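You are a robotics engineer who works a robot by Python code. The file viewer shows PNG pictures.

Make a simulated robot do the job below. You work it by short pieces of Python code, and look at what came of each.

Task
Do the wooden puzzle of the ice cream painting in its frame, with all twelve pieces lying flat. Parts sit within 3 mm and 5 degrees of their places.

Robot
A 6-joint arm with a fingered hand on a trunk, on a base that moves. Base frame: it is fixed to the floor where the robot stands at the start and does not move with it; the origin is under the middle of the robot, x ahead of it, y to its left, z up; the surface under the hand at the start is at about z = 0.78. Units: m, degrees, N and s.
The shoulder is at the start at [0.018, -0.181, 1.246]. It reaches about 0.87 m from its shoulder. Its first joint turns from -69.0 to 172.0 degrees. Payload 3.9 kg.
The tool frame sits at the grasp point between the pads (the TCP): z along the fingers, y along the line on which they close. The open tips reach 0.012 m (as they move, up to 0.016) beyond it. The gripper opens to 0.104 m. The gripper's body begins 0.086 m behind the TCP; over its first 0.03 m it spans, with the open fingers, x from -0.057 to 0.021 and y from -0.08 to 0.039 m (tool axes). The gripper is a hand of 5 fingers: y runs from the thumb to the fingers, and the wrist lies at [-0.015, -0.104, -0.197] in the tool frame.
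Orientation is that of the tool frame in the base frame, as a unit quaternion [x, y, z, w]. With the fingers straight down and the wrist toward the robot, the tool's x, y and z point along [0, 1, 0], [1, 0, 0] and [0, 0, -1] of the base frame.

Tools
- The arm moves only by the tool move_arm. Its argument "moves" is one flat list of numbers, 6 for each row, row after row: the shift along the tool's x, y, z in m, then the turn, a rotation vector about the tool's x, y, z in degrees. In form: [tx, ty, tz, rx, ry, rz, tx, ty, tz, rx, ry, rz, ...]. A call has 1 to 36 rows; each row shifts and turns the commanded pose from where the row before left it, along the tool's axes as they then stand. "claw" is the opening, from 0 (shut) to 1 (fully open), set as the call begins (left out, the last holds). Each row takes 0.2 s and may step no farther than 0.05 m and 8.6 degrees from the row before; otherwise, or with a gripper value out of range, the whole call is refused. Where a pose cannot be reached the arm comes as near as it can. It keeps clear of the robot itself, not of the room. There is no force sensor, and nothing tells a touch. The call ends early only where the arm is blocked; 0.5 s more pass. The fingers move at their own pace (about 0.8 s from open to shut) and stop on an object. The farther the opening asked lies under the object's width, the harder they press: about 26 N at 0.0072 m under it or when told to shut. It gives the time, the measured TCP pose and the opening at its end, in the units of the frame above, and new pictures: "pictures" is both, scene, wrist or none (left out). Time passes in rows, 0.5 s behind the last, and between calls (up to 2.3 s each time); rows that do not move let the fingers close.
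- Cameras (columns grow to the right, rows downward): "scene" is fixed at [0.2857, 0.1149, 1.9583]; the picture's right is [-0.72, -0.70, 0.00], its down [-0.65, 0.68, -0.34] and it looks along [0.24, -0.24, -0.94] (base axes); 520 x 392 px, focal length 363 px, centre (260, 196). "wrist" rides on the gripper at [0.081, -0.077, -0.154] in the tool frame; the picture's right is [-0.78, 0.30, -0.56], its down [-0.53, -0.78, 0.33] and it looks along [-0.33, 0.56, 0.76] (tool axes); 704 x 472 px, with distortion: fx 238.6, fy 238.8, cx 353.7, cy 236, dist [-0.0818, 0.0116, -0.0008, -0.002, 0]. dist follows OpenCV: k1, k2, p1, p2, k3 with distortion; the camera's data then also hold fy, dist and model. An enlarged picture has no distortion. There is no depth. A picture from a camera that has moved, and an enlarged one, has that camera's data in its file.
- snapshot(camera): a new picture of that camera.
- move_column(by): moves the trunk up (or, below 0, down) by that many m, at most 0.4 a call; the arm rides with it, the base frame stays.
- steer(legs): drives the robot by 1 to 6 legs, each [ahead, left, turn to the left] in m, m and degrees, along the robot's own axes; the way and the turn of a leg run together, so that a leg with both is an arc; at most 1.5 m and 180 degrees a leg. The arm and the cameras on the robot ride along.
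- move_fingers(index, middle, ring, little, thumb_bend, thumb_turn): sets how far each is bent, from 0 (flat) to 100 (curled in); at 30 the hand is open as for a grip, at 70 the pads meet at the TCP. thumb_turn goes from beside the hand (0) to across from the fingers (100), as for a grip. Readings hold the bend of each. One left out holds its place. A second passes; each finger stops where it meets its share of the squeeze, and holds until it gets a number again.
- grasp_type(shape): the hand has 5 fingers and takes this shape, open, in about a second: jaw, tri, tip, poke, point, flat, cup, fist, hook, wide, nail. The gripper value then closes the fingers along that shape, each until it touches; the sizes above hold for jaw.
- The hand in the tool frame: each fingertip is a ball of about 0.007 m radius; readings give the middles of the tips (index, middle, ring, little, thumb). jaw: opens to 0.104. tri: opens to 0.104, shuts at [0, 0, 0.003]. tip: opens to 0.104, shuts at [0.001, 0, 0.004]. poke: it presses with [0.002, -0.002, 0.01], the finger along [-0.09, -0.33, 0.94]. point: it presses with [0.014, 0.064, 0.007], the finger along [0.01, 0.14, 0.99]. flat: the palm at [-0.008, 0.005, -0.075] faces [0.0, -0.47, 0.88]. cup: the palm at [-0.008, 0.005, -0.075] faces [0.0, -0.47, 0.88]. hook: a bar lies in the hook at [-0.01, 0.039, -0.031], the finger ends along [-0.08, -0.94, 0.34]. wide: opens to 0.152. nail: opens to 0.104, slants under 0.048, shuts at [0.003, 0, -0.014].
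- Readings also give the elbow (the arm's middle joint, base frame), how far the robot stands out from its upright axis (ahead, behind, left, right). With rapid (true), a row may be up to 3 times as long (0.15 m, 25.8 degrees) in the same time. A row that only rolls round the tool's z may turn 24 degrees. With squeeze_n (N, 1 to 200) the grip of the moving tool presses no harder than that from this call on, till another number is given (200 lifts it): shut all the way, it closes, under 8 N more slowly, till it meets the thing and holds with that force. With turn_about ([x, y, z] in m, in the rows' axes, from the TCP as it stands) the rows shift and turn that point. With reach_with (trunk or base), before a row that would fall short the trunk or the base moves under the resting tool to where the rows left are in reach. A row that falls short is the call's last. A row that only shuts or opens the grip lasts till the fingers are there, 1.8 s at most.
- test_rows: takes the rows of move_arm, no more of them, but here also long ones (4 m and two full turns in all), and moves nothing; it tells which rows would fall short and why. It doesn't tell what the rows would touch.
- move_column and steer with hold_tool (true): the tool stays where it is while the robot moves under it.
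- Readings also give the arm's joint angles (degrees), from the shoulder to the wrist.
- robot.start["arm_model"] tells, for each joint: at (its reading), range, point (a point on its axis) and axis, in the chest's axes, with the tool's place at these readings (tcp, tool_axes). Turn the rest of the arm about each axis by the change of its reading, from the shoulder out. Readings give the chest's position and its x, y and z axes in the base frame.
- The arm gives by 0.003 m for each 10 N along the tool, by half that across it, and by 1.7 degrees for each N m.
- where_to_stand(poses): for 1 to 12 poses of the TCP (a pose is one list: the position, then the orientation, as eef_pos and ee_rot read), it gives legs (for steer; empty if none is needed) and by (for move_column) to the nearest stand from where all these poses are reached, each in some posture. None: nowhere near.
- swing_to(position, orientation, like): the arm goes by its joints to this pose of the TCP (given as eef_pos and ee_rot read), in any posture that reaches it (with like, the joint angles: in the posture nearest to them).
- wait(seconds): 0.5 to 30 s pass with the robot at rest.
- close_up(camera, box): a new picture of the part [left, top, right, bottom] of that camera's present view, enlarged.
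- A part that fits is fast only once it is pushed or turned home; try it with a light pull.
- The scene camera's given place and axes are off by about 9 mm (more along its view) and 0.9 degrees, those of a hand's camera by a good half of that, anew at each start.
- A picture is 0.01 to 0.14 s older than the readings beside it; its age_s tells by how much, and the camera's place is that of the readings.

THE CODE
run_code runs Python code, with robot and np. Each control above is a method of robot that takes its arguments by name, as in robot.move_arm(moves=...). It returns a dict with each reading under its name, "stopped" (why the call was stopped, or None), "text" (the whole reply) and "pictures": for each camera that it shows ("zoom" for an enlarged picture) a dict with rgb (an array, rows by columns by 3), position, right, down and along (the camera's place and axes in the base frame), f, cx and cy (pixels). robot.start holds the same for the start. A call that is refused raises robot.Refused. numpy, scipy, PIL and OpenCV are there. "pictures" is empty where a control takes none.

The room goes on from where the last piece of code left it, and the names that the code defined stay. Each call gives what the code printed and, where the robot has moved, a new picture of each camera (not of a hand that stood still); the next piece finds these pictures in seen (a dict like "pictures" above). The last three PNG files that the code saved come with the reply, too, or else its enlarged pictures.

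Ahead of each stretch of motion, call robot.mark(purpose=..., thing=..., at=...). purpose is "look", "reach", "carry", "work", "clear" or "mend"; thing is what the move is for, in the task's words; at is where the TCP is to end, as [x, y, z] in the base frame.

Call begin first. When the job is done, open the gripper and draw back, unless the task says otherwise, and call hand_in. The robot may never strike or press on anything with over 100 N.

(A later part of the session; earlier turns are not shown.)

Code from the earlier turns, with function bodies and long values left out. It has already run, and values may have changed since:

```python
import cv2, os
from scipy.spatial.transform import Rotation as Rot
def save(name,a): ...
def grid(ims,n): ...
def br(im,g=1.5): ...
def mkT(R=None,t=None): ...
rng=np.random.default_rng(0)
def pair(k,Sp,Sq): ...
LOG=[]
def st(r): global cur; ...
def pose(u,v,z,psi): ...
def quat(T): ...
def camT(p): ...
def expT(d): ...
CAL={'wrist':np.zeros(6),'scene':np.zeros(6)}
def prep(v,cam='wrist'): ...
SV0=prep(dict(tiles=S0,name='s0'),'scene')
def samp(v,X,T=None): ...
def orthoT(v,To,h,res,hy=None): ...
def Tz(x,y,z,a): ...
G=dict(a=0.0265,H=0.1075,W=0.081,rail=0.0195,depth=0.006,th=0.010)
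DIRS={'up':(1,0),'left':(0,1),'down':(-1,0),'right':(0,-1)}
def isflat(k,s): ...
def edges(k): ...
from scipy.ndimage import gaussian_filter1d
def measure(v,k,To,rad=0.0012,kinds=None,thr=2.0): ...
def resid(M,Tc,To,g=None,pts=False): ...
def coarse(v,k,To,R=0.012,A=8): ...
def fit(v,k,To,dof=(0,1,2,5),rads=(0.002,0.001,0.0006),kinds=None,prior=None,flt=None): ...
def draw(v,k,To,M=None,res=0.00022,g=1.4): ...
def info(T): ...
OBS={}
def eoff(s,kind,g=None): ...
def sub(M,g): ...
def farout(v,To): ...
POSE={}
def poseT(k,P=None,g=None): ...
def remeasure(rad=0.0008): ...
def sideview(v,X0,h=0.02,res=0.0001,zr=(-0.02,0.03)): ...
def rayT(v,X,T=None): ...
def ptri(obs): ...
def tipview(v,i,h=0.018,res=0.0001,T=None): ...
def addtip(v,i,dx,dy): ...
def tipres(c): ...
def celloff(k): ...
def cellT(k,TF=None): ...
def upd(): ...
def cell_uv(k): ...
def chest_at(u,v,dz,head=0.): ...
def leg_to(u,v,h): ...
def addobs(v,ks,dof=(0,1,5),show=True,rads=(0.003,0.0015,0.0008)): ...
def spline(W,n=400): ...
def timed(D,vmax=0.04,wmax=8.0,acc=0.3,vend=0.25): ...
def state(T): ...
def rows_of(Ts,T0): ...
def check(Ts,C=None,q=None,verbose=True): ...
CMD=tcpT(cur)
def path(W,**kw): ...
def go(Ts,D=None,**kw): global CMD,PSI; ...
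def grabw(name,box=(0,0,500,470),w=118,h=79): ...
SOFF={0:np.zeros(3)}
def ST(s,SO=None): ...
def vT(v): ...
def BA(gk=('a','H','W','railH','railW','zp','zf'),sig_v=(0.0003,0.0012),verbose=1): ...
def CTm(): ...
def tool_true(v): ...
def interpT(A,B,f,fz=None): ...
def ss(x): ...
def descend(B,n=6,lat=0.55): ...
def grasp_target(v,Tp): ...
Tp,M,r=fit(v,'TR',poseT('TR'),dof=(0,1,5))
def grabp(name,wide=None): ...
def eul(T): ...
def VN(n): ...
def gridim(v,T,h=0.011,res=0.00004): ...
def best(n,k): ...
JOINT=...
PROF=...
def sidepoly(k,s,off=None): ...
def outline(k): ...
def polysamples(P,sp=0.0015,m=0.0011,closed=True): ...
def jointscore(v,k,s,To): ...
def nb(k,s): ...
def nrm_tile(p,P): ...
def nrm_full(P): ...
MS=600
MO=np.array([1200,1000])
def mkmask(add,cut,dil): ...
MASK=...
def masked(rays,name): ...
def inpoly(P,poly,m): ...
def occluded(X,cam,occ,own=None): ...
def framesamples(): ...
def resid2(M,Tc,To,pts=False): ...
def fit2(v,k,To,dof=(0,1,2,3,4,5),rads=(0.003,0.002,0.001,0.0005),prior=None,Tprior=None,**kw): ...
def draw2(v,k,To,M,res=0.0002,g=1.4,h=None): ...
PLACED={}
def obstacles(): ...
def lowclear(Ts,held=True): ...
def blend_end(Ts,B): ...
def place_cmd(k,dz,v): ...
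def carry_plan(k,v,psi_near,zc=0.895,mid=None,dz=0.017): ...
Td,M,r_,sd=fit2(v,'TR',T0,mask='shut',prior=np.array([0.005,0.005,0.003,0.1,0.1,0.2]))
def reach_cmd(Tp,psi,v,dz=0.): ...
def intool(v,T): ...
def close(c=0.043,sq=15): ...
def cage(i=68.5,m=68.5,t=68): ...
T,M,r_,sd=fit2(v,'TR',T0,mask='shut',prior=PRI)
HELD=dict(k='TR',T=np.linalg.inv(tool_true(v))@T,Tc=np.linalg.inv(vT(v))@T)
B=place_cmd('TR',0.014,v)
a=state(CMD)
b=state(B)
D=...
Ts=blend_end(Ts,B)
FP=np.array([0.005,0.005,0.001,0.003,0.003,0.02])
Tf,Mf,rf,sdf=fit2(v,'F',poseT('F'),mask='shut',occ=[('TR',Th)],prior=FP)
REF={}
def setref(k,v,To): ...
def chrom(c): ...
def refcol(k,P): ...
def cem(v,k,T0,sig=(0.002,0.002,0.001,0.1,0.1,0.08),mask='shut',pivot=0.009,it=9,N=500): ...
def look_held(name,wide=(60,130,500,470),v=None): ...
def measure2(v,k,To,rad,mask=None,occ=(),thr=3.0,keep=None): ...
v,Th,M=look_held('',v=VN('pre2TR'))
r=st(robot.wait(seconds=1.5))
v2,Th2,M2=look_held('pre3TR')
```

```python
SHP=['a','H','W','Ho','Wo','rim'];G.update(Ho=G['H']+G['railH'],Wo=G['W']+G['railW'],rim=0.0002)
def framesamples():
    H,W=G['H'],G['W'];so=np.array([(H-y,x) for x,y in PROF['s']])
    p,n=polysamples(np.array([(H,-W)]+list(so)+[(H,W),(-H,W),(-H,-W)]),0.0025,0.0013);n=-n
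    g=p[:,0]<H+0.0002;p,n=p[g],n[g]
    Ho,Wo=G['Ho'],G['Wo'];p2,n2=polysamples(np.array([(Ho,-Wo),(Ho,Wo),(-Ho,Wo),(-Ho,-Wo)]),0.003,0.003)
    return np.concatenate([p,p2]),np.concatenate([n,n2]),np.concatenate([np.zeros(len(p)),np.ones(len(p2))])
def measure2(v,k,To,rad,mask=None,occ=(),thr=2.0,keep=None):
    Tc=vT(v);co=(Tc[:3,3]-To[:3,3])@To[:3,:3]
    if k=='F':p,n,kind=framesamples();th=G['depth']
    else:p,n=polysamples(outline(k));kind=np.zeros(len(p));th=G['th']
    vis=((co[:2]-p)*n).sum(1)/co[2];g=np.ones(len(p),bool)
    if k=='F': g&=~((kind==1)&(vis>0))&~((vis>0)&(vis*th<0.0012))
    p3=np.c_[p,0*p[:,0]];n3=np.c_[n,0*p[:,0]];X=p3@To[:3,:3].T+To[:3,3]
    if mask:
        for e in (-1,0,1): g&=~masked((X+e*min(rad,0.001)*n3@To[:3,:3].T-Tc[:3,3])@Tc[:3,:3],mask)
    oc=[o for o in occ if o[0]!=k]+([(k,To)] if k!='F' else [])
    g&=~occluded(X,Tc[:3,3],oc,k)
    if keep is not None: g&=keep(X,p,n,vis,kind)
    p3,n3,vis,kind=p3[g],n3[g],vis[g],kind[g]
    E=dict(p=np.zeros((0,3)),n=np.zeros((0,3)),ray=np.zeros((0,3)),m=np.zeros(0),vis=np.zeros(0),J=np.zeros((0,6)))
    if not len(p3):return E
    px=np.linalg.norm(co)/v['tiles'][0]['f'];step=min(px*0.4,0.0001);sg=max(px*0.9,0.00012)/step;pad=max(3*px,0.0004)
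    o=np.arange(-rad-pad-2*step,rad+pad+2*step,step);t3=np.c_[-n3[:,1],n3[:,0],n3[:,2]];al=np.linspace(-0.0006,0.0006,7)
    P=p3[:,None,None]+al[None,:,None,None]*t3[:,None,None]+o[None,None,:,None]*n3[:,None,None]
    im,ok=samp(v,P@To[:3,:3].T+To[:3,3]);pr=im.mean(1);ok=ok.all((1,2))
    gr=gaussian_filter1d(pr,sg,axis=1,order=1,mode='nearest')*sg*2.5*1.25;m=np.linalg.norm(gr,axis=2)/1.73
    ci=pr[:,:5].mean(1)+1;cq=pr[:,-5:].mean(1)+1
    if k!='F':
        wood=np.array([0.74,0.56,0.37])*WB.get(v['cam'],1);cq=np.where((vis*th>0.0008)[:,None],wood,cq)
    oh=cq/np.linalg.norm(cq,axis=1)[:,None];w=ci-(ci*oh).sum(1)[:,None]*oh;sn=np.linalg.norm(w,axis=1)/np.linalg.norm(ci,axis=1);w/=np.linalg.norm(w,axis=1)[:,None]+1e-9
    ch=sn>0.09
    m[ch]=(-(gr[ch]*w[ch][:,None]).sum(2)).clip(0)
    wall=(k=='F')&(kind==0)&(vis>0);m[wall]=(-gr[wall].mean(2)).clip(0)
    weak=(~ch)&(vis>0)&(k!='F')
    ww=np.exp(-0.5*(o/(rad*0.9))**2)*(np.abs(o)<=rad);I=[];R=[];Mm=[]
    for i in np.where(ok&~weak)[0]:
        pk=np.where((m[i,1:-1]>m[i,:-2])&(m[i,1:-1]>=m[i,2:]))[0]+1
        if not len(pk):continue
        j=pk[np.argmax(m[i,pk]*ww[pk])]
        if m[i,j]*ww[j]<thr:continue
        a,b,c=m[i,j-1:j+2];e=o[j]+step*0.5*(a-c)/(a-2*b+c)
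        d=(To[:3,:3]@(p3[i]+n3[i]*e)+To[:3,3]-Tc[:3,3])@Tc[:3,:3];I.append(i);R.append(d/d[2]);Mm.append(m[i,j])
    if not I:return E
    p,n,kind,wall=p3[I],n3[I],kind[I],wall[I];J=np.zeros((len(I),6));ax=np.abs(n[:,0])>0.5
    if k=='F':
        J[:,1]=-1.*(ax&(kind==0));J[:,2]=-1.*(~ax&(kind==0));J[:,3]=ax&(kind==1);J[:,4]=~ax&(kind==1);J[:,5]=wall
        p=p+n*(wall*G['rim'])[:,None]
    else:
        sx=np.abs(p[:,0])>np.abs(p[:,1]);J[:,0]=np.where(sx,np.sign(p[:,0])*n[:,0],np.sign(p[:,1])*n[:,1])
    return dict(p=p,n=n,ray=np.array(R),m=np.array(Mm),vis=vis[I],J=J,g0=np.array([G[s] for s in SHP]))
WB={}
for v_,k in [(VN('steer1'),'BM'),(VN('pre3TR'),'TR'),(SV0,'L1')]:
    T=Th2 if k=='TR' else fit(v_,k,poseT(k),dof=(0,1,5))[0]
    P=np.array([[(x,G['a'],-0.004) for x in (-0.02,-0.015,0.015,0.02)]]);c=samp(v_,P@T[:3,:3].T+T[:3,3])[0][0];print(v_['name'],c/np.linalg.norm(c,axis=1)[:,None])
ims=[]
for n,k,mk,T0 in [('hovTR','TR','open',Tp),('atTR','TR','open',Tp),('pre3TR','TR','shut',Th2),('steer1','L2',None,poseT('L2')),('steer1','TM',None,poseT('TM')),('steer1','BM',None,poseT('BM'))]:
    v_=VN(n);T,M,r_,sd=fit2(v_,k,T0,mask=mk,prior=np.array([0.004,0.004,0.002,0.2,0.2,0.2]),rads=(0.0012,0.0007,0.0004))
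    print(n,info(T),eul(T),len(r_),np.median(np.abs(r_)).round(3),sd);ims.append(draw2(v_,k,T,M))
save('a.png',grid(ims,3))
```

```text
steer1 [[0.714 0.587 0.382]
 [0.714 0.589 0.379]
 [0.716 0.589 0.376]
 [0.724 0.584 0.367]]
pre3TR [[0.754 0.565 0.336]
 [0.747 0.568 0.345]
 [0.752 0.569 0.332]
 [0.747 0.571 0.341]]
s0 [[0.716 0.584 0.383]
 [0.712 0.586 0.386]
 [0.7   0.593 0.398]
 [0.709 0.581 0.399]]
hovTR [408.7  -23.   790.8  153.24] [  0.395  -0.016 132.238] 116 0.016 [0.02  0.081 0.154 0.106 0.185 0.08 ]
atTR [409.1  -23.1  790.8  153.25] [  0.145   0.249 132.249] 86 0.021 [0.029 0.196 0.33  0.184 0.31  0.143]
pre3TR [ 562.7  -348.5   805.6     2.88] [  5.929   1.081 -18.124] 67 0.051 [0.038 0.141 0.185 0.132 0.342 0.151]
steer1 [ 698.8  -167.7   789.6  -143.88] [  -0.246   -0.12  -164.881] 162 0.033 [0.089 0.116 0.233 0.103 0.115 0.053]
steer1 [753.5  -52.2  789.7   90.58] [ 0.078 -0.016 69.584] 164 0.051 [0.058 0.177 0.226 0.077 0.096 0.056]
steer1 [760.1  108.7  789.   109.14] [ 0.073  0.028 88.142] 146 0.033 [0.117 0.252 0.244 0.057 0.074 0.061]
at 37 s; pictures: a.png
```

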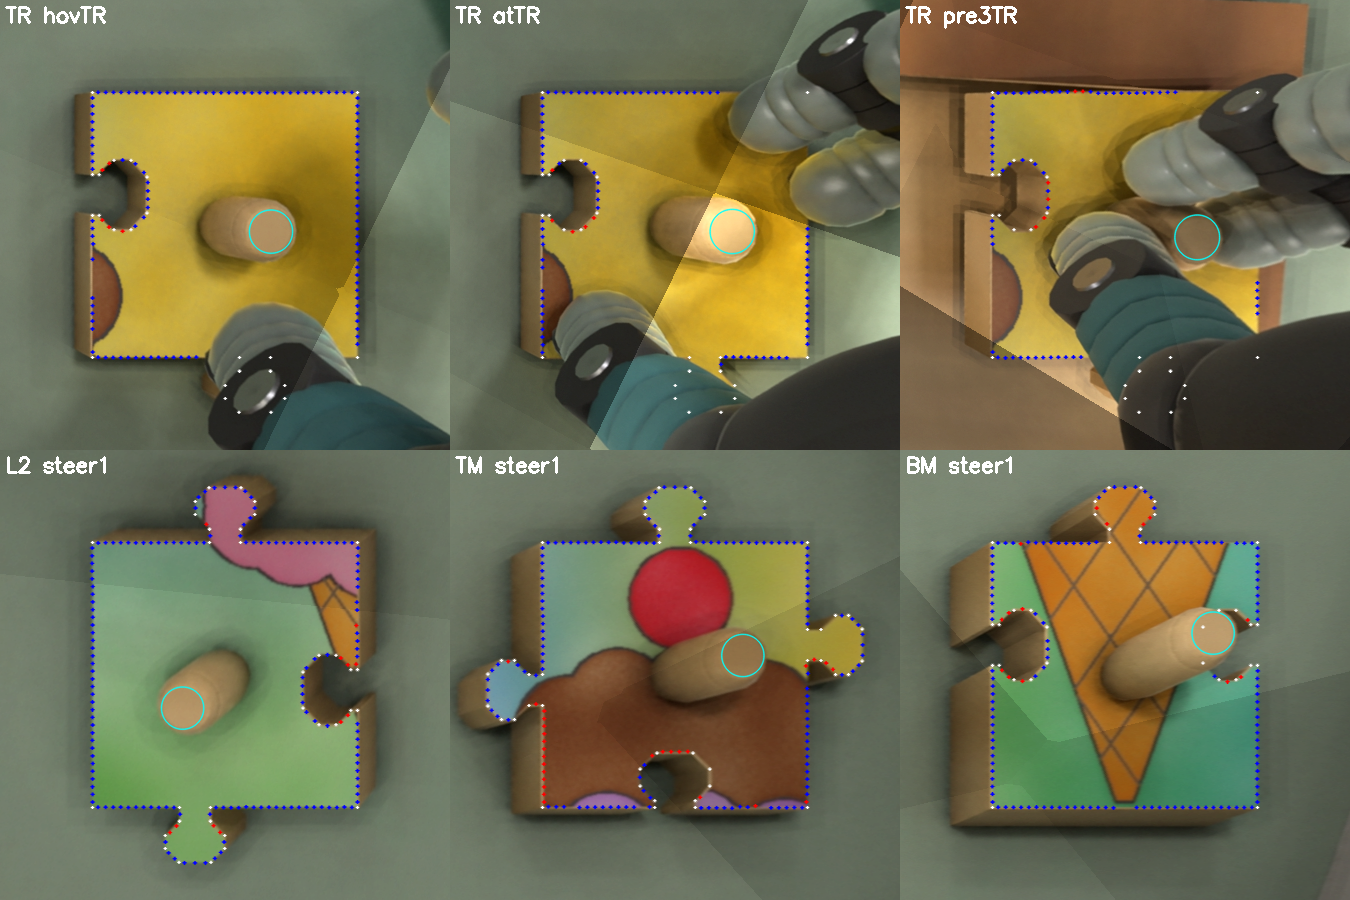

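```python
from scipy.sparse import lil_matrix
OB={}
def zof(k,g): return g['zf'] if k=='F' else (g['zin'] if '*' in k else g['zp'])
def poseT(k,P=None,g=None):
    P=P or POSE;g=g or G;p=P[k];return Tz(p[0],p[1],zof(k,g),p[2])
def base(k): return k.split('*')[0]
def obs(v,k,T0=None,mask=None,occ=(),rads=(0.002,0.001,0.0005),dof=(0,1,2,5),verbose=False):
    T0=poseT(k) if T0 is None else T0
    if v['cam']=='scene': rads=(0.0015,0.001)
    T,M,r,sd=fit2(v,base(k),T0,dof=dof,rads=rads,mask=mask,occ=occ,prior=np.array([0.004,0.004,0.001,0.01,0.01,0.05]))
    if len(r)>20:
        M['args']=dict(mask=mask,occ=occ);OB[(v['name'],k)]=(v,T,M)
        if k not in POSE: POSE[k]=np.array([T[0,3],T[1,3],np.degrees(np.arctan2(T[1,0],T[0,0]))])
    if verbose: print(v['name'],k,info(T),len(r),np.median(np.abs(r)).round(3))
    return T,M
def BA(gk=('a','H','W','Ho','Wo','rim','zp','zf','zin'),sig_v=(0.0005,0.0015),verbose=1):
    ks=sorted({k for n,k in OB});vs={n:x[0] for (n,k),x in OB.items()}
    wn=[n for n in vs if vs[n]['cam']=='wrist'];sts=sorted({vs[n]['stand'] for n in wn}-{0})
    x0=np.concatenate([CAL['wrist'],CAL['scene'],[G[k] for k in gk]]+[POSE[k]*[1,1,np.pi/180] for k in ks]+[vs[n].get('d',np.zeros(6)) for n in wn]+[SOFF.get(s,np.zeros(3)) for s in sts])
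    i=12+len(gk);ik_={k:i+3*j for j,k in enumerate(ks)};i+=3*len(ks);iv={n:i+6*j for j,n in enumerate(wn)};i+=6*len(wn);is_={s:i+3*j for j,s in enumerate(sts)}
    def one(x,n,k,raw=False):
        v,_,M=OB[(n,k)];g=dict(G);g.update(zip(gk,x[12:12+len(gk)]));w=v['cam']=='wrist'
        Tc=v['T0']@expT(x[:6] if w else x[6:12])
        if w:
            Tc=Tc@expT(x[iv[n]:iv[n]+6]);s=v['stand']
            if s:Tc=ST(s,{s:x[is_[s]:is_[s]+3]})@Tc
        p=x[ik_[k]:ik_[k]+3];To=Tz(p[0],p[1],zof(k,g),np.degrees(p[2]))
        r=(resid2(M,Tc,To)-M['J']@(np.array([g[s] for s in SHP])-M['g0']))*1000
        if raw:return r
        return r/(0.05+0.25*np.linalg.norm(Tc[:3,3]-To[:3,3])*(1 if w else 0.6))
    def pri(x): return np.concatenate([x[:6]/([0.005,0.005,0.008]+[0.008]*3),x[6:12]/([0.01]*3+[0.015]*3),tipres(x[:6])/0.0009,(x[12:12+len(gk)]-x0[12:12+len(gk)])/0.01]+[x[iv[n]:iv[n]+6]/([sig_v[0]]*3+[sig_v[1]]*3) for n in wn]+[x[is_[s]:is_[s]+3]/[0.002,0.002,0.003] for s in sts])
    x=x0.copy();N=len(x)
    for it in range(6):
        p0=pri(x);Jp=np.array([(pri(x+np.eye(N)[j]*1e-6)-p0)/1e-6 for j in range(N)]).T;Hs=Jp.T@Jp;b=Jp.T@p0;cost=p0@p0
        for (n,k),(v,_,M) in OB.items():
            w=v['cam']=='wrist';idx=list(range(6) if w else range(6,12))+list(range(12,12+len(gk)))+list(range(ik_[k],ik_[k]+3))
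            if w: idx+=list(range(iv[n],iv[n]+6))+(list(range(is_[v['stand']],is_[v['stand']]+3)) if v['stand'] else [])
            r=one(x,n,k);J=np.zeros((len(r),len(idx)))
            for c,j in enumerate(idx): y=x.copy();y[j]+=1e-6;J[:,c]=(one(y,n,k)-r)/1e-6
            wt=0.12/(1+(r/(1.2 if it>1 else 5))**2)*np.minimum(1,M['m']/10);Hs[np.ix_(idx,idx)]+=J.T@(J*wt[:,None]);b[idx]+=J.T@(r*wt);cost+=r@(r*wt)
        x=x-np.linalg.solve(Hs,b)
    sd=np.sqrt(np.diag(np.linalg.inv(Hs)));med={n+':'+k:round(float(np.median(np.abs(one(x,n,k,True)))),2) for n,k in OB}
    CAL.update(wrist=x[:6],scene=x[6:12]);G.update(zip(gk,map(float,x[12:12+len(gk)])))
    for k in ks:POSE[k]=x[ik_[k]:ik_[k]+3]*[1,1,180/np.pi]
    for n in wn:vs[n]['d']=x[iv[n]:iv[n]+6]
    for s in sts:SOFF[s]=x[is_[s]:is_[s]+3]
    if verbose:
        print('cost %.1f'%cost,'wrist',CAL['wrist']*1000,sd[:6]*1000)
        print({k:(round(G[k]*1000,2),round(float(sd[12+i])*1000,2)) for i,k in enumerate(gk)},{k:o*1000 for k,o in SOFF.items() if k})
        for n in wn[-(2 if verbose==1 else 99):]:print(n,vs[n]['d']*1000)
        print({a:b for a,b in med.items() if b>0.1})
def reobs():
    for (n,k),(v,T,M) in list(OB.items()):
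        a=M['args'];M=measure2(v,base(k),poseT(k),0.0005 if v['cam']=='wrist' else 0.001,**a);M['args']=a
        if len(M['m'])>15:OB[(n,k)]=(v,poseT(k),M)
        else: del OB[(n,k)]
G['zin']=G['zf']+0.0028
for (n,k),(v_,T,M) in OBS.items(): obs(v_,k,mask='open' if n in('hovTR','atTR') else None)
obs(VN('preTR'),'F',mask='shut',occ=[('TR',Td)]);obs(VN('pre2TR'),'F',mask='shut',occ=[('TR',Th2)])
for n in('preTR','pre2TR'):
    for k in ('R2','BL'): obs(VN(n),k,verbose=True)
VN('drop')['name']='drop'
VN('preTR')['tiles']=VN('drop')['tiles']
obs(VN('preTR'),'TR*0',Td,verbose=True);obs(VN('at2TR'),'TR*0',mask='open',verbose=True)
BA(verbose=0);reobs();BA(verbose=2)
# profile residuals
acc={}
for (n,k),(v_,T,M) in OB.items():
    if k=='F' or v_['cam']!='wrist':continue
    r=resid2(M,vT(v_),poseT(k))*1000-(M['J']@(np.array([G[s] for s in SHP])-M['g0']))*1000
    for p,nn,ri in zip(M['p'],M['n'],r):
        s=('up' if p[0]>0 else 'down') if abs(p[0])>abs(p[1]) else ('left' if p[1]>0 else 'right');d=np.array(DIRS[s]);e=p[:2]@d-G['a']
        if abs(e)>0.0003: acc.setdefault((JOINT[base(k)].get(s),round(float(nn[:2]@d),1),abs(e)>0.004),[]).append(ri)
for kk,x in sorted(acc.items(),key=str):print(kk,len(x),np.median(x).round(2))
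```

```text
preTR R2 [ 727.5 -297.1  791.4  -98.4] 31 0.009
preTR BL [ 709.9  -446.2   791.8   139.84] 74 0.027
pre2TR R2 [ 729.   -296.8   789.5   -98.36] 81 0.019
pre2TR BL [ 711.4 -446.9  789.6  139.8] 105 0.018
preTR TR*0 [ 510.7  -243.9   796.9     4.19] 104 0.013
at2TR TR*0 [ 512.5  -243.8   795.6     4.26] 85 0.033
cost 254.1 wrist [ 2.142 -4.561 10.93  -1.942  7.994 -3.934] [0.475 0.377 0.831 1.568 1.088 2.105]
{'a': (26.34, 0.03), 'H': (108.02, 0.15), 'W': (81.18, 0.11), 'Ho': (127.64, 0.17), 'Wo': (94.74, 0.15), 'rim': (-0.11, 0.11), 'zp': (791.61, 1.0), 'zf': (794.33, 1.0), 'zin': (796.85, 1.02)} {1: array([-0.492,  0.328,  0.968])}
start [-0.07  -0.312  0.501  0.065  0.436  0.16 ]
up [-0.044  0.017  0.162 -0.56   0.88  -0.209]
frame1 [-0.134  0.631  0.194  0.89  -0.891 -0.373]
steer1 [ 0.647  0.159 -0.568  1.236 -1.574 -0.622]
hovTR [-0.122  0.178 -0.058 -0.295  0.319  0.145]
atTR [-0.009 -0.246  0.101  0.41   0.019  0.359]
preTR [-1.086 -0.536  0.36  -1.109  0.639  0.372]
pre2TR [ 0.593  0.081 -0.477 -0.607 -0.139 -0.236]
at2TR [ 0.201  0.092 -0.22  -0.312  0.514  0.298]
{'start:BM': 0.11, 'start:TM': 0.14, 'start:R1': 0.12, 'up:M1': 0.14, 'up:BM': 0.13, 'up:TM': 0.11, 'up:R1': 0.12, 's0:BR': 0.15, 's0:TM': 0.14, 's0:TR': 0.11, 's2:M2': 0.16}
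('s', -0.7, np.False_) 126 -0.13
('s', 0.0, np.True_) 57 -0.07
('s', 0.7, np.True_) 107 0.01
('s', 1.0, np.True_) 108 -0.05
('t', -0.7, np.False_) 60 -0.06
('t', -0.7, np.True_) 55 -0.1
('t', 0.0, np.False_) 57 -0.01
('t', 0.0, np.True_) 60 -0.05
('t', 0.7, np.True_) 125 -0.02
('t', 1.0, np.True_) 100 0.0
at 37 s; pictures: none, as the robot has not moved
```

```python
G['p']=0.05375;CT=CTm()
FP=np.array([0.003,0.003,0.0008,0.002,0.002,0.01])
def measure_place(v,Th):
    k=HELD['k'];occ=[(k,Th)]+[(j,poseT('F')@PL[j]) for j in PL]
    Tf,Mf,rf,sdf=fit2(v,'F',poseT('F'),mask='shut',occ=occ,prior=FP,rads=(0.002,0.001,0.0005))
    E=np.linalg.inv(cellT(k,Tf))@Th
    print('frame',info(Tf),eul(Tf)[:2],len(rf),np.median(np.abs(rf)).round(3),'sd',sdf);print('PIECE in cell: mm',E[:3,3]*1000,'deg',eul(E))
    return Tf,Mf,E
PL={}
def target_cmd(v,Th,Tf,dz,adj=(0,0,0)):
    Tdes=cellT(HELD['k'],Tf)@Tz(adj[0],adj[1],dz,adj[2]);Tt=tool_true(v)
    return CMD@np.linalg.inv(Tt)@Tdes@np.linalg.inv(Th)@Tt
def lin(B,n): return [interpT(CMD,B,ss(s)) for s in np.linspace(0,1,n+1)[1:]]
v=VN('pre3TR');HELD['Tc']=np.linalg.inv(vT(v))@Th2
v,Th,M=look_held('',v=v);HELD['Tc']=np.linalg.inv(vT(v))@Th
Tf,Mf,E=measure_place(v,Th)
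B=target_cmd(v,Th,Tf,0.0125);Ts=lin(B,4);check(Ts);go(Ts)
v,Th,M=look_held('pre4TR');HELD['Tc']=np.linalg.inv(vT(v))@Th
Tf,Mf,E=measure_place(v,Th)
save('a.png',grid([draw2(v,'TR',Th,M,0.00015),draw2(v,'F',Tf,Mf,0.0004)],2))
```

```text
held [ 562.6  -347.8   806.4     2.62] tilt [5.812 0.913] 68 0.039 sd [0.043 0.167 0.22  0.16  0.408 0.173] 
 slip [-0.284 -0.419 -0.989] [ 0.291  2.377 -0.915] in tool [-3.552  0.554 12.979] axis [-2.859  5.393]
frame [ 483.8  -291.6   793.8    -1.21] [ 0.101 -0.04 ] 182 0.022 sd [0.029 0.078 0.07  0.083 0.037 0.024]
PIECE in cell: mm [-0.657 -0.712 12.644] deg [5.713 0.96  3.827]
n 4 ik True margin 38.2 sig 0.091 maxstep 3.5 {'table': 0.056} qend [-13.  26.   0.  91. -18. -77.  88.]
t 38.0 uvz [ 0.566 -0.343  0.819] psi -53.44 tilt 6.00 w 0.0043 q [-13.0, 25.6, 0.0, 92.6, -17.9, -77.7, 87.6] chest [0.0391, -0.0535, 1.3474] stopped None
   meas-cmd (tool) mm [-0.938 -1.176  1.585] deg [ 0.191 -0.112  0.04 ]
held [ 562.3  -346.    807.3    -1.43] tilt [0.075 0.65 ] 70 0.048 sd [0.045 0.162 0.215 0.161 0.4   0.174] 
 slip [0.041 0.118 0.117] [ 0.195  0.204 -0.147] in tool [-3.453  0.498 12.851] axis [-2.818  5.67 ]
frame [ 483.4  -290.8   794.4    -1.16] [-0.014 -0.001] 181 0.023 sd [0.028 0.046 0.09  0.073 0.022 0.015]
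PIECE in cell: mm [-0.571  0.09  12.968] deg [ 0.089  0.651 -0.271]
at 38 s; pictures: scene, wrist, a.png
```

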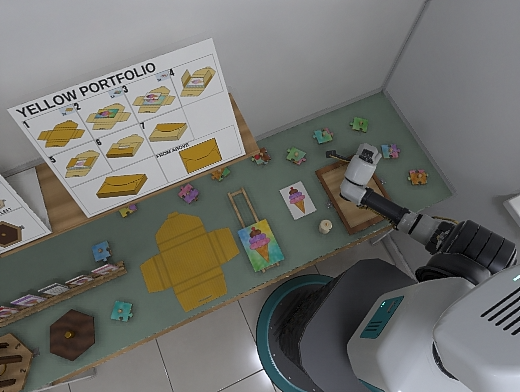

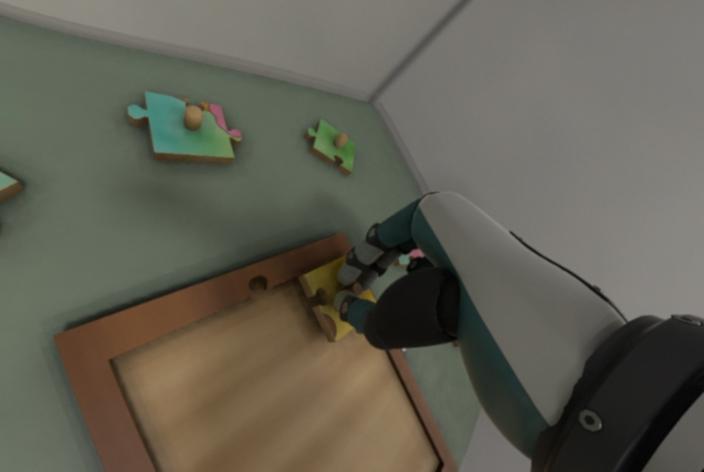

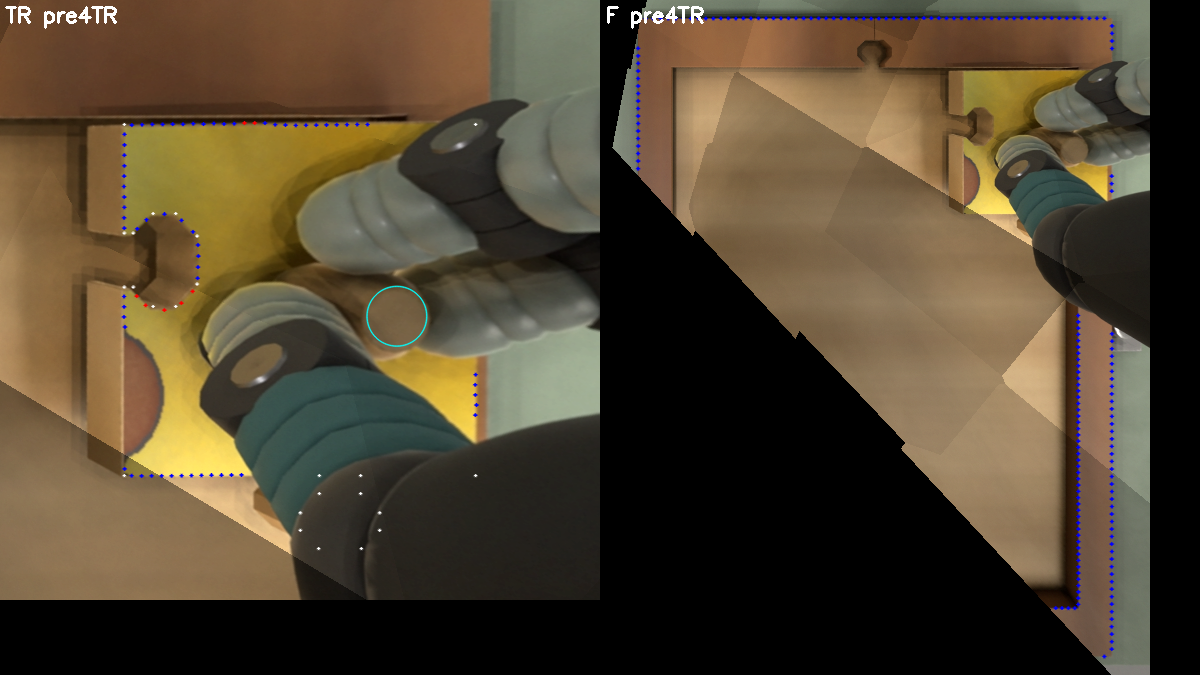

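```python
def insert(v,Th,Tf,adj=(0,0,0),dz=0.0023,n=6):
    E=np.linalg.inv(cellT(HELD['k'],Tf))@Th
    B1=target_cmd(v,Th,Tf,E[2,3],adj);B2=target_cmd(v,Th,Tf,dz,adj);Ts=[]
    for s in np.linspace(0,1,n+1)[1:]:
        T=interpT(CMD,B1,ss(s*3));T[:3,3]+=(B2[:3,3]-B1[:3,3])*ss((s-0.1)/0.9);Ts.append(T)
    return go(Ts)
insert(v,Th,Tf)
v,Th,M=look_held('inTR');HELD['Tc']=np.linalg.inv(vT(v))@Th
Tf,Mf,E=measure_place(v,Th)
save('a.png',grid([draw2(v,'TR',Th,M,0.00015),draw2(v,'F',Tf,Mf,0.0004)],2))
```

```text
t 39.7 uvz [ 0.566 -0.342  0.811] psi -53.09 tilt 6.43 w 0.0081 q [-13.0, 24.7, 0.0, 90.6, -19.8, -75.0, 88.5] chest [0.0388, -0.0535, 1.3474] stopped None
   meas-cmd (tool) mm [-0.899 -1.929 -1.173] deg [-0.11   0.01  -0.067]
held [ 560.1  -344.9   798.7    -1.83] tilt [-0.81   0.576] 68 0.029 sd [0.043 0.149 0.202 0.163 0.431 0.186] 
 slip [-1.9    1.616  0.098] [-0.811  0.815 -0.83 ] in tool [-3.967 -1.924 12.537] axis [-1.676  5.552]
frame [ 482.5  -291.3   795.2    -1.15] [0.091 0.028] 171 0.018 sd [0.03  0.072 0.087 0.078 0.029 0.024]
PIECE in cell: mm [-1.965  1.703  3.707] deg [-0.901  0.546 -0.676]
at 40 s; pictures: scene, wrist, a.png
```

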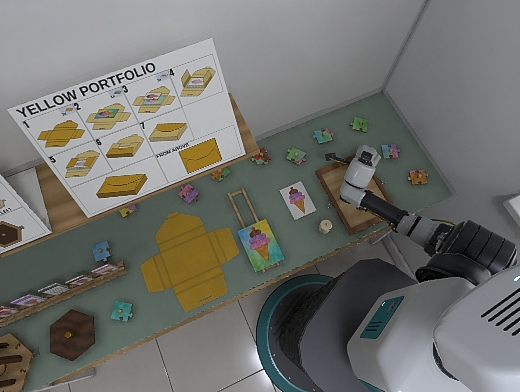

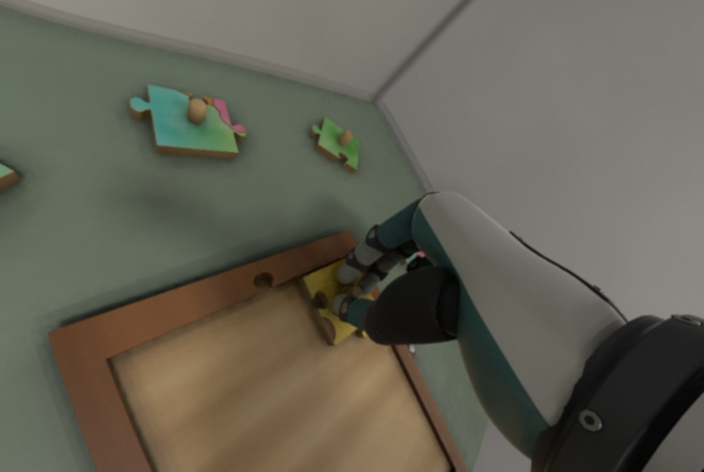

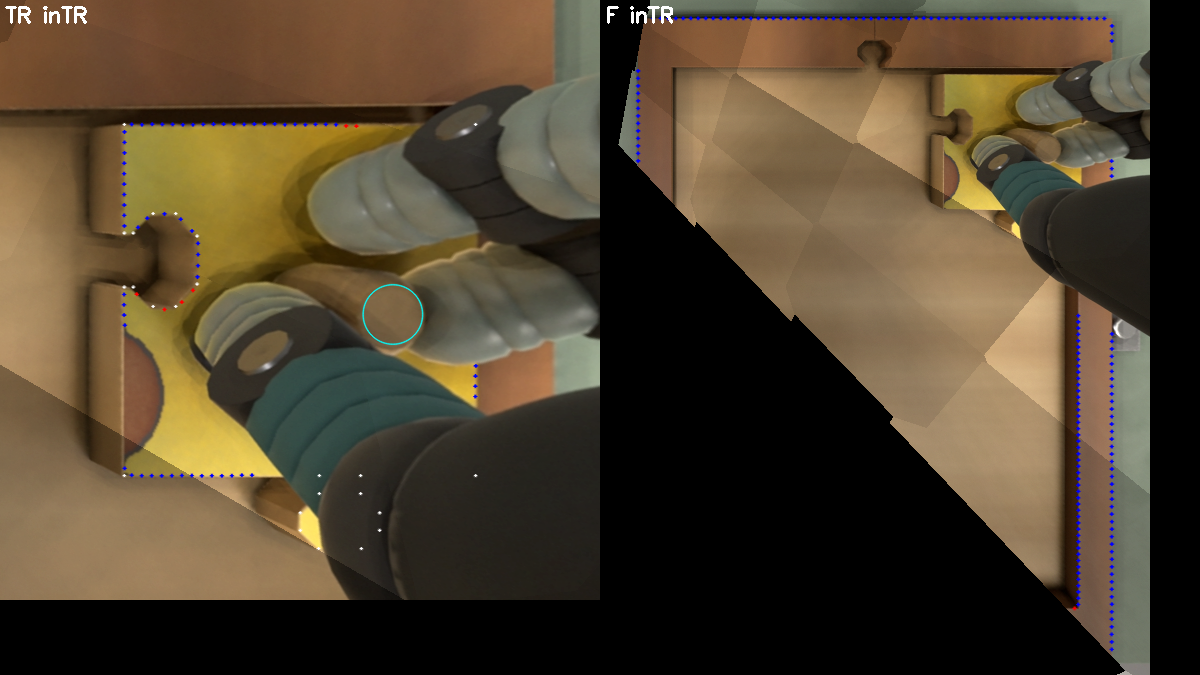

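```python
for r_ in LOG[-7:]: print(r_['time'],r_['gripper_width'],r_['shape'],r_['bend'],np.array(r_['fingertips'])[[0,1,4]].ravel()*1000)
print(cur['text'])
save('a.png',grid([br(VN(n)['tiles'][0]['rgb'],1.2) for n in('grip3TR','pre4TR','inTR')],2))
```

```text
29.7 0.0316 tri [58.0, 58.0, 96.0, 96.0, 58.0, 100.0] [  8.1  22.6   3.8  -9.3  22.5   3.6   0.2 -23.5   2.3]
30.4 0.0318 tri [58.0, 58.0, 95.0, 96.0, 58.0, 100.0] [  8.1  22.6   3.8  -9.3  22.5   3.6   0.2 -23.5   2.3]
31.7 0.0069 fingers [67.0, 68.0, 95.0, 96.0, 68.0, 100.0] [  6.6   9.4   4.2 -11.1  10.9   4.2   0.4 -12.2   3. ]
35.4 0.0043 fingers [70.0, 66.0, 95.0, 96.0, 67.0, 100.0] [  6.3   8.9   4.   -9.7  11.9   4.7  -0.2 -10.4   1.7]
36.9 0.0043 fingers [70.0, 66.0, 95.0, 96.0, 67.0, 100.0] [  6.3   8.9   4.   -9.7  11.9   4.7  -0.2 -10.4   1.7]
38.0 0.0043 fingers [70.0, 66.0, 95.0, 96.0, 67.0, 100.0] [  6.3   8.9   4.   -9.7  11.9   4.7  -0.2 -10.4   1.7]
39.7 0.0081 fingers [67.0, 69.0, 95.0, 96.0, 69.0, 100.0] [  6.2  10.3   5.5 -11.4   7.9   4.3  -0.1 -11.9   3.9]
time: 39.7
eef_pos: [0.4054, -0.5224, 0.8108]
ee_rot: [0.989, 0.137, -0.015, 0.054]
gripper_width: 0.0081
shape: fingers
bend: [67.0, 69.0, 95.0, 96.0, 69.0, 100.0]
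fingertips: [[0.0062, 0.0103, 0.0055], [-0.0114, 0.0079, 0.0043], [-0.0246, -0.007, -0.056], [-0.0358, -0.0082, -0.0624], [-0.0001, -0.0119, 0.0039]]
joint angles: [-13.0, 24.7, 0.0, 90.6, -19.8, -75.0, 88.5]
elbow: [0.0639, -0.3689, 1.0492]
joints allow a turn about the tool's z of: [100.0, -230.0]
trunk travel left (down, up): [-0.451, 0.007]
robot x, y, heading: [0.0698, -0.0469, 3.9]
stands out: [0.336, 0.325, 0.288, 0.546]
chest position: [0.0388, -0.0535, 1.3474]
chest axes: [[0.9976, 0.0696, 0.0002], [-0.0696, 0.9976, 0.0031], [0.0, -0.0031, 1.0]]
at 40 s; pictures: a.png
```

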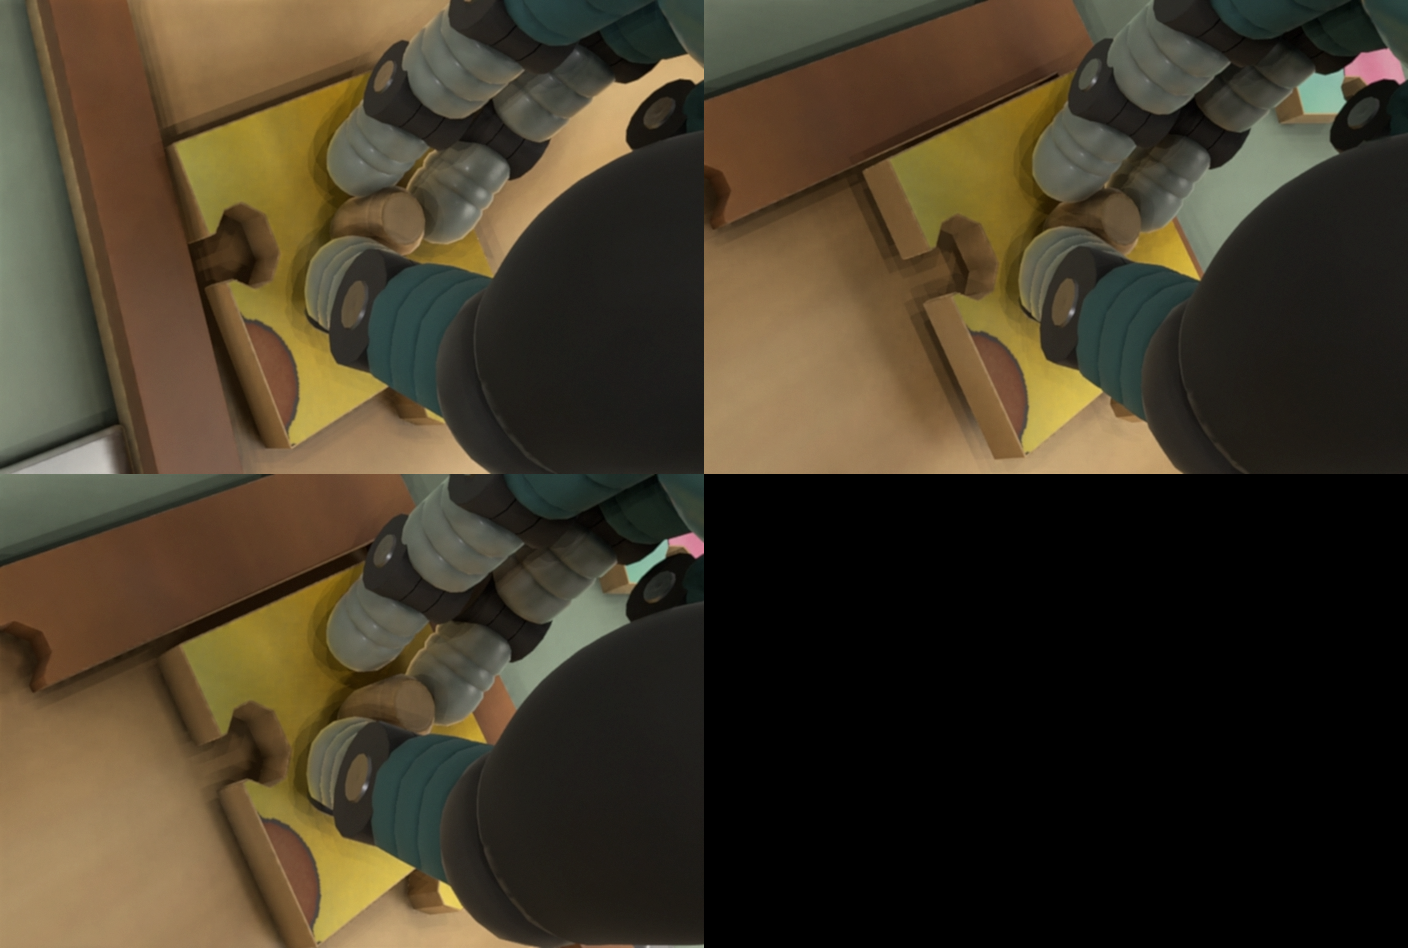

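```python
B=target_cmd(v,Th,Tf,0.0038);go(lin(B,3));print(np.array(cur['fingertips'])[[0,1,4]].ravel()*1000)
v,Th,M=look_held('in2TR');HELD['Tc']=np.linalg.inv(vT(v))@Th
Tf,Mf,E=measure_place(v,Th)
save('a.png',grid([draw2(v,'TR',Th,M,0.00015),br(v['tiles'][0]['rgb'],1.2)],2))
```

```text
t 40.8 uvz [ 0.567 -0.346  0.81 ] psi -52.68 tilt 5.73 w 0.0083 q [-13.4, 25.5, 0.0, 90.6, -18.4, -74.0, 88.8] chest [0.0389, -0.0535, 1.3474] stopped None
   meas-cmd (tool) mm [-1.936 -1.371  0.273] deg [ 0.036 -0.374  0.085]
[  6.2  10.3   5.5 -10.9   7.6   3.3   0.2 -13.7   2.9]
held [ 562.9  -347.    796.4    -1.48] tilt [-0.733  0.562] 69 0.035 sd [0.039 0.146 0.2   0.18  0.456 0.185] 
 slip [-0.151  0.121 -0.09 ] [-0.683  0.189 -0.24 ] in tool [-4.007 -2.121 12.609] axis [-1.1    5.142]
frame [ 483.4  -291.6   793.7    -1.04] [ 0.102 -0.028] 168 0.017 sd [0.03  0.08  0.085 0.08  0.032 0.025]
PIECE in cell: mm [-0.185 -0.158  2.712] deg [-0.836  0.589 -0.447]
at 41 s; pictures: scene, wrist, a.png
```

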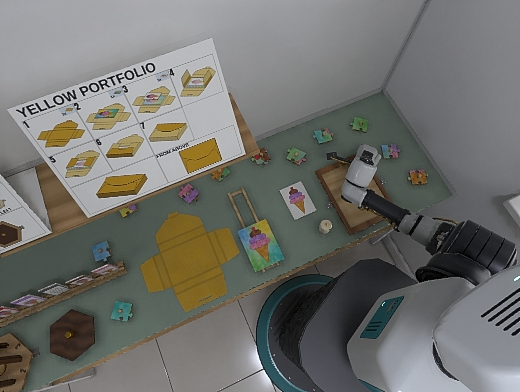

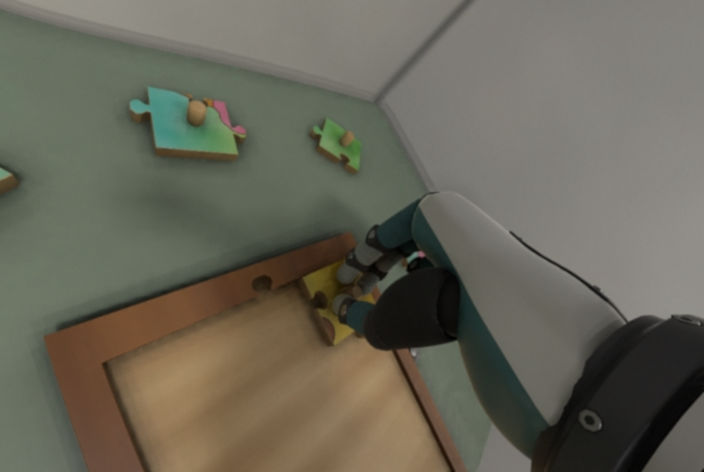

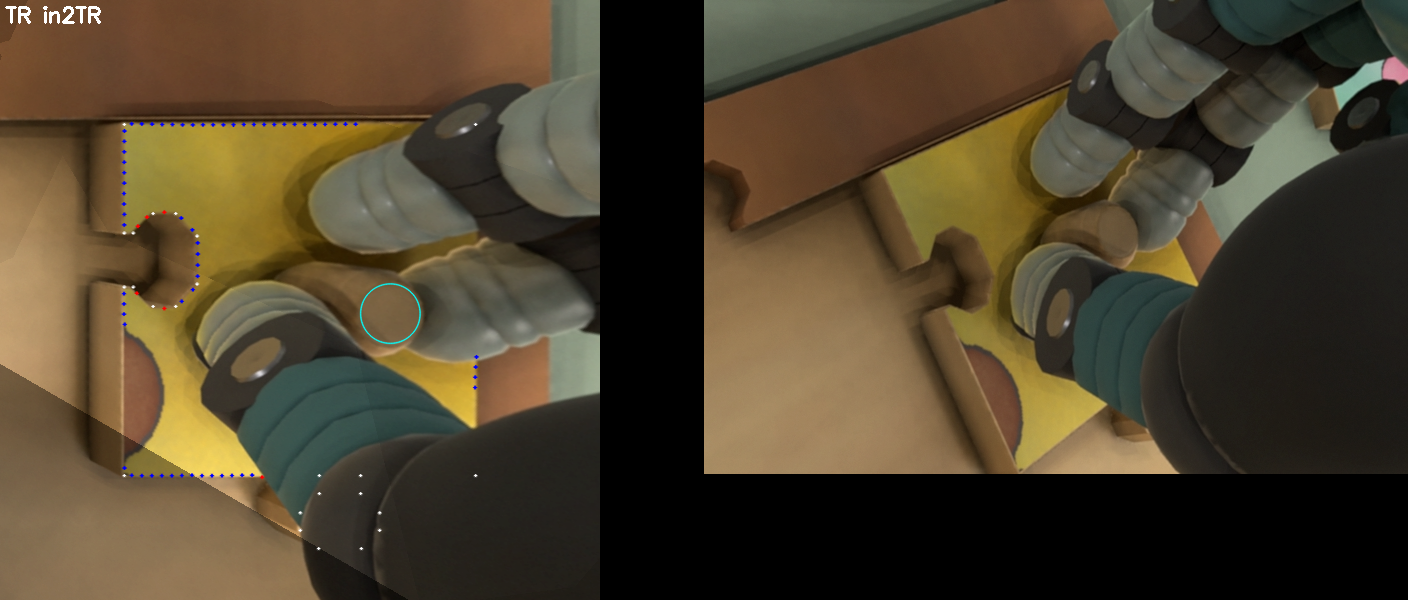

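```python
robot.mark(purpose='clear',thing='yellow corner piece',at=list(map(float,CMD[:3,3]+[0,0,0.04])))
r=st(robot.move_fingers(index=57,middle=57,thumb_bend=57))
def look_placed(name,k,T0,mask='open',wide=(60,130,500,470)):
    v=grabp(name,wide);occ=[(k,T0)]+[(j,poseT('F')@PL[j]) for j in PL if j!=k]
    Tf,Mf,rf,sdf=fit2(v,'F',poseT('F'),mask=mask,occ=occ,prior=FP,rads=(0.002,0.001,0.0005))
    T1=cem(v,k,T0,sig=(0.001,0.001,0.0005,0.02,0.02,0.03),mask=mask,it=6)
    T6,M6,r6,sd=fit2(v,k,T1,mask=mask,occ=occ,prior=np.array([0.004,0.004,0.002,0.2,0.2,0.2]),rads=(0.0008,0.0005));E6=np.linalg.inv(cellT(k,Tf))@T6
    T3,M,r3,sd=fit2(v,k,cellT(k,Tf)@Tz(E6[0,3],E6[1,3],G['zin']-G['zf'],eul(E6)[2]),dof=(0,1,5),mask=mask,occ=occ,rads=(0.0008,0.0005));E=np.linalg.inv(cellT(k,Tf))@T3
    print('free fit',E6[:3,3]*1000,eul(E6),np.median(np.abs(r6)).round(3),'| flat fit',E[:2,3]*1000,eul(E)[2].round(2),np.median(np.abs(r3)).round(3),len(r3))
    PL[k]=np.linalg.inv(Tf)@T3;PLACED[k]=poseT('F')@PL[k]
    return v,T3,M,Tf,Mf
v,T3,M,Tf,Mf=look_placed('relTR','TR',Th);HELD={}
save('a.png',grid([draw2(v,'TR',T3,M,0.00015),br(v['tiles'][0]['rgb'],1.2)],2))
```

```text
t 42.0 uvz [ 0.568 -0.346  0.809] psi -52.70 tilt 5.56 w 0.0433 q [-13.7, 25.7, 0.0, 90.7, -18.3, -73.6, 89.2] chest [0.0389, -0.0536, 1.3474] stopped None
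free fit [ 0.338 -0.179  2.002] [-0.068  0.545  1.36 ] 0.034 | flat fit [0.323 0.215] 1.47 0.045 61
at 42 s; pictures: scene, wrist, a.png
```

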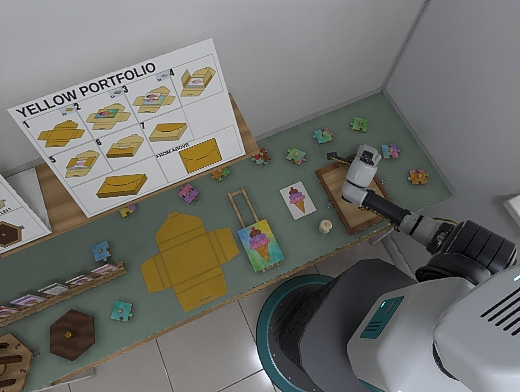

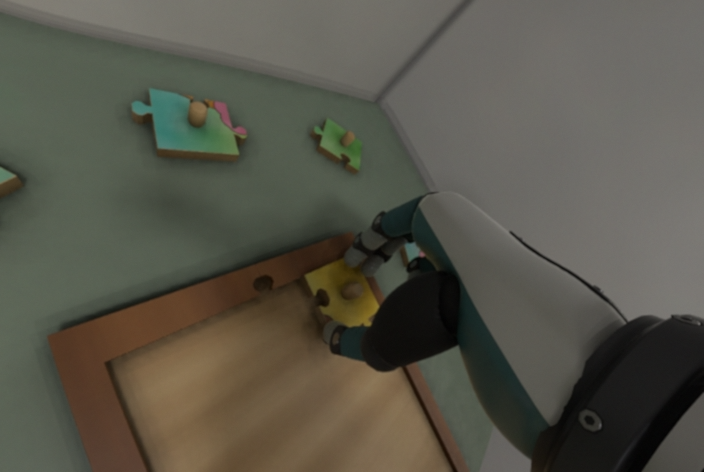

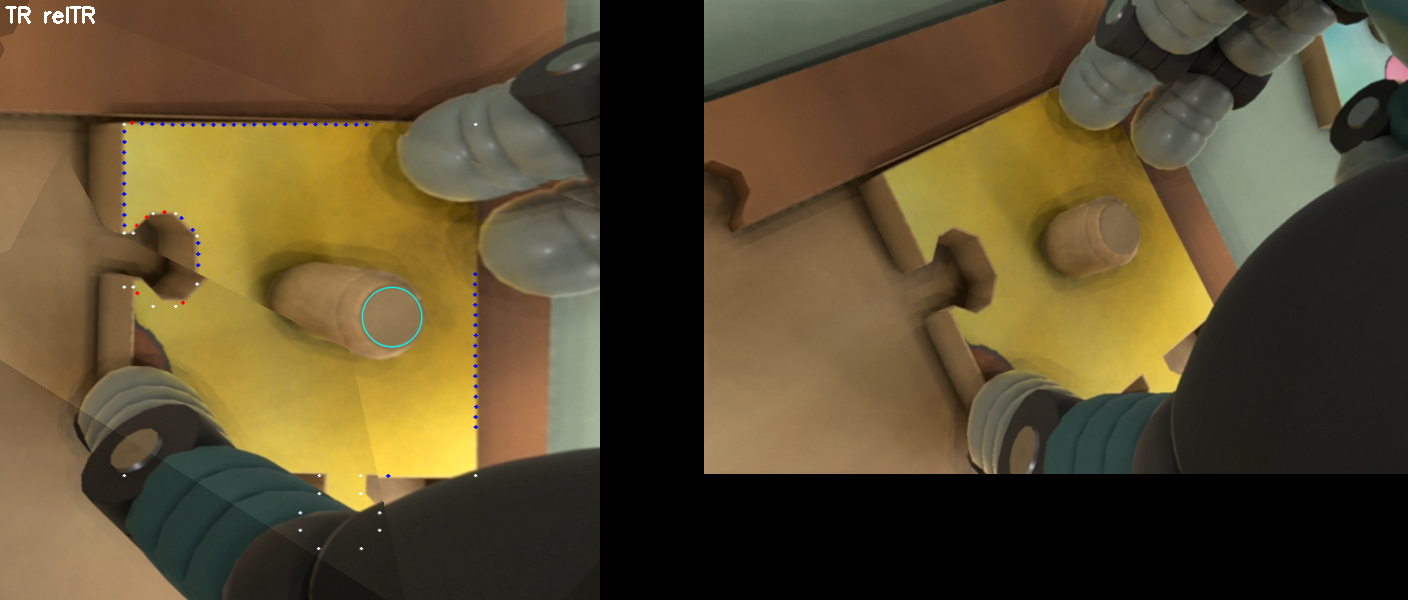

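```python
for t in v['tiles'][:5]: print(t['position'],t['along'],t['age_s'],t['f'])
print(cur['text'])
v,T3,M,Tf,Mf=look_placed('relTR2','TR',Th)
for t in v['tiles'][:3]: print(t['position'],t['along'],t['age_s'],t['f'])
save('a.png',grid([draw2(v,'TR',T3,M,0.00015),br(v['tiles'][0]['rgb'],1.2)],2))
```

```text
[ 0.463 -0.414  0.952] [-0.163 -0.697 -0.698] 0.052 1027.4
[ 0.463 -0.413  0.952] [-0.164 -0.697 -0.698] 0.022 1133.1
[ 0.463 -0.413  0.952] [-0.164 -0.697 -0.698] 0.022 1298.6
[ 0.463 -0.413  0.952] [-0.164 -0.697 -0.698] 0.022 1389.4
[ 0.463 -0.413  0.952] [-0.164 -0.697 -0.698] 0.022 1340.9
time: 42.0
eef_pos: [0.4063, -0.5262, 0.8092]
ee_rot: [0.989, 0.141, -0.007, 0.048]
gripper_width: 0.0433
shape: fingers
bend: [56.0, 57.0, 95.0, 96.0, 51.0, 100.0]
fingertips: [[0.0066, 0.0246, 0.0044], [-0.0109, 0.025, 0.0042], [-0.0246, -0.007, -0.056], [-0.0358, -0.0082, -0.0624], [-0.001, -0.0341, 0.0029]]
joint angles: [-13.7, 25.7, 0.0, 90.7, -18.3, -73.6, 89.2]
elbow: [0.0581, -0.3733, 1.0526]
trunk travel left (down, up): [-0.451, 0.007]
robot x, y, heading: [0.0698, -0.0469, 3.9]
stands out: [0.335, 0.325, 0.288, 0.562]
chest position: [0.0389, -0.0536, 1.3474]
chest axes: [[0.9976, 0.0697, 0.0001], [-0.0697, 0.9976, 0.0032], [0.0001, -0.0032, 1.0]]
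free fit [ 0.909 -0.596  3.618] [ 0.689  1.006 -0.486] 0.041 | flat fit [ 0.995 -1.392] -0.19 0.06 67
[ 0.463 -0.413  0.952] [-0.164 -0.697 -0.698] 0.022 1027.4
[ 0.463 -0.413  0.952] [-0.164 -0.697 -0.698] 0.022 1133.1
[ 0.463 -0.413  0.952] [-0.164 -0.697 -0.698] 0.022 1298.6
at 42 s; pictures: a.png
```

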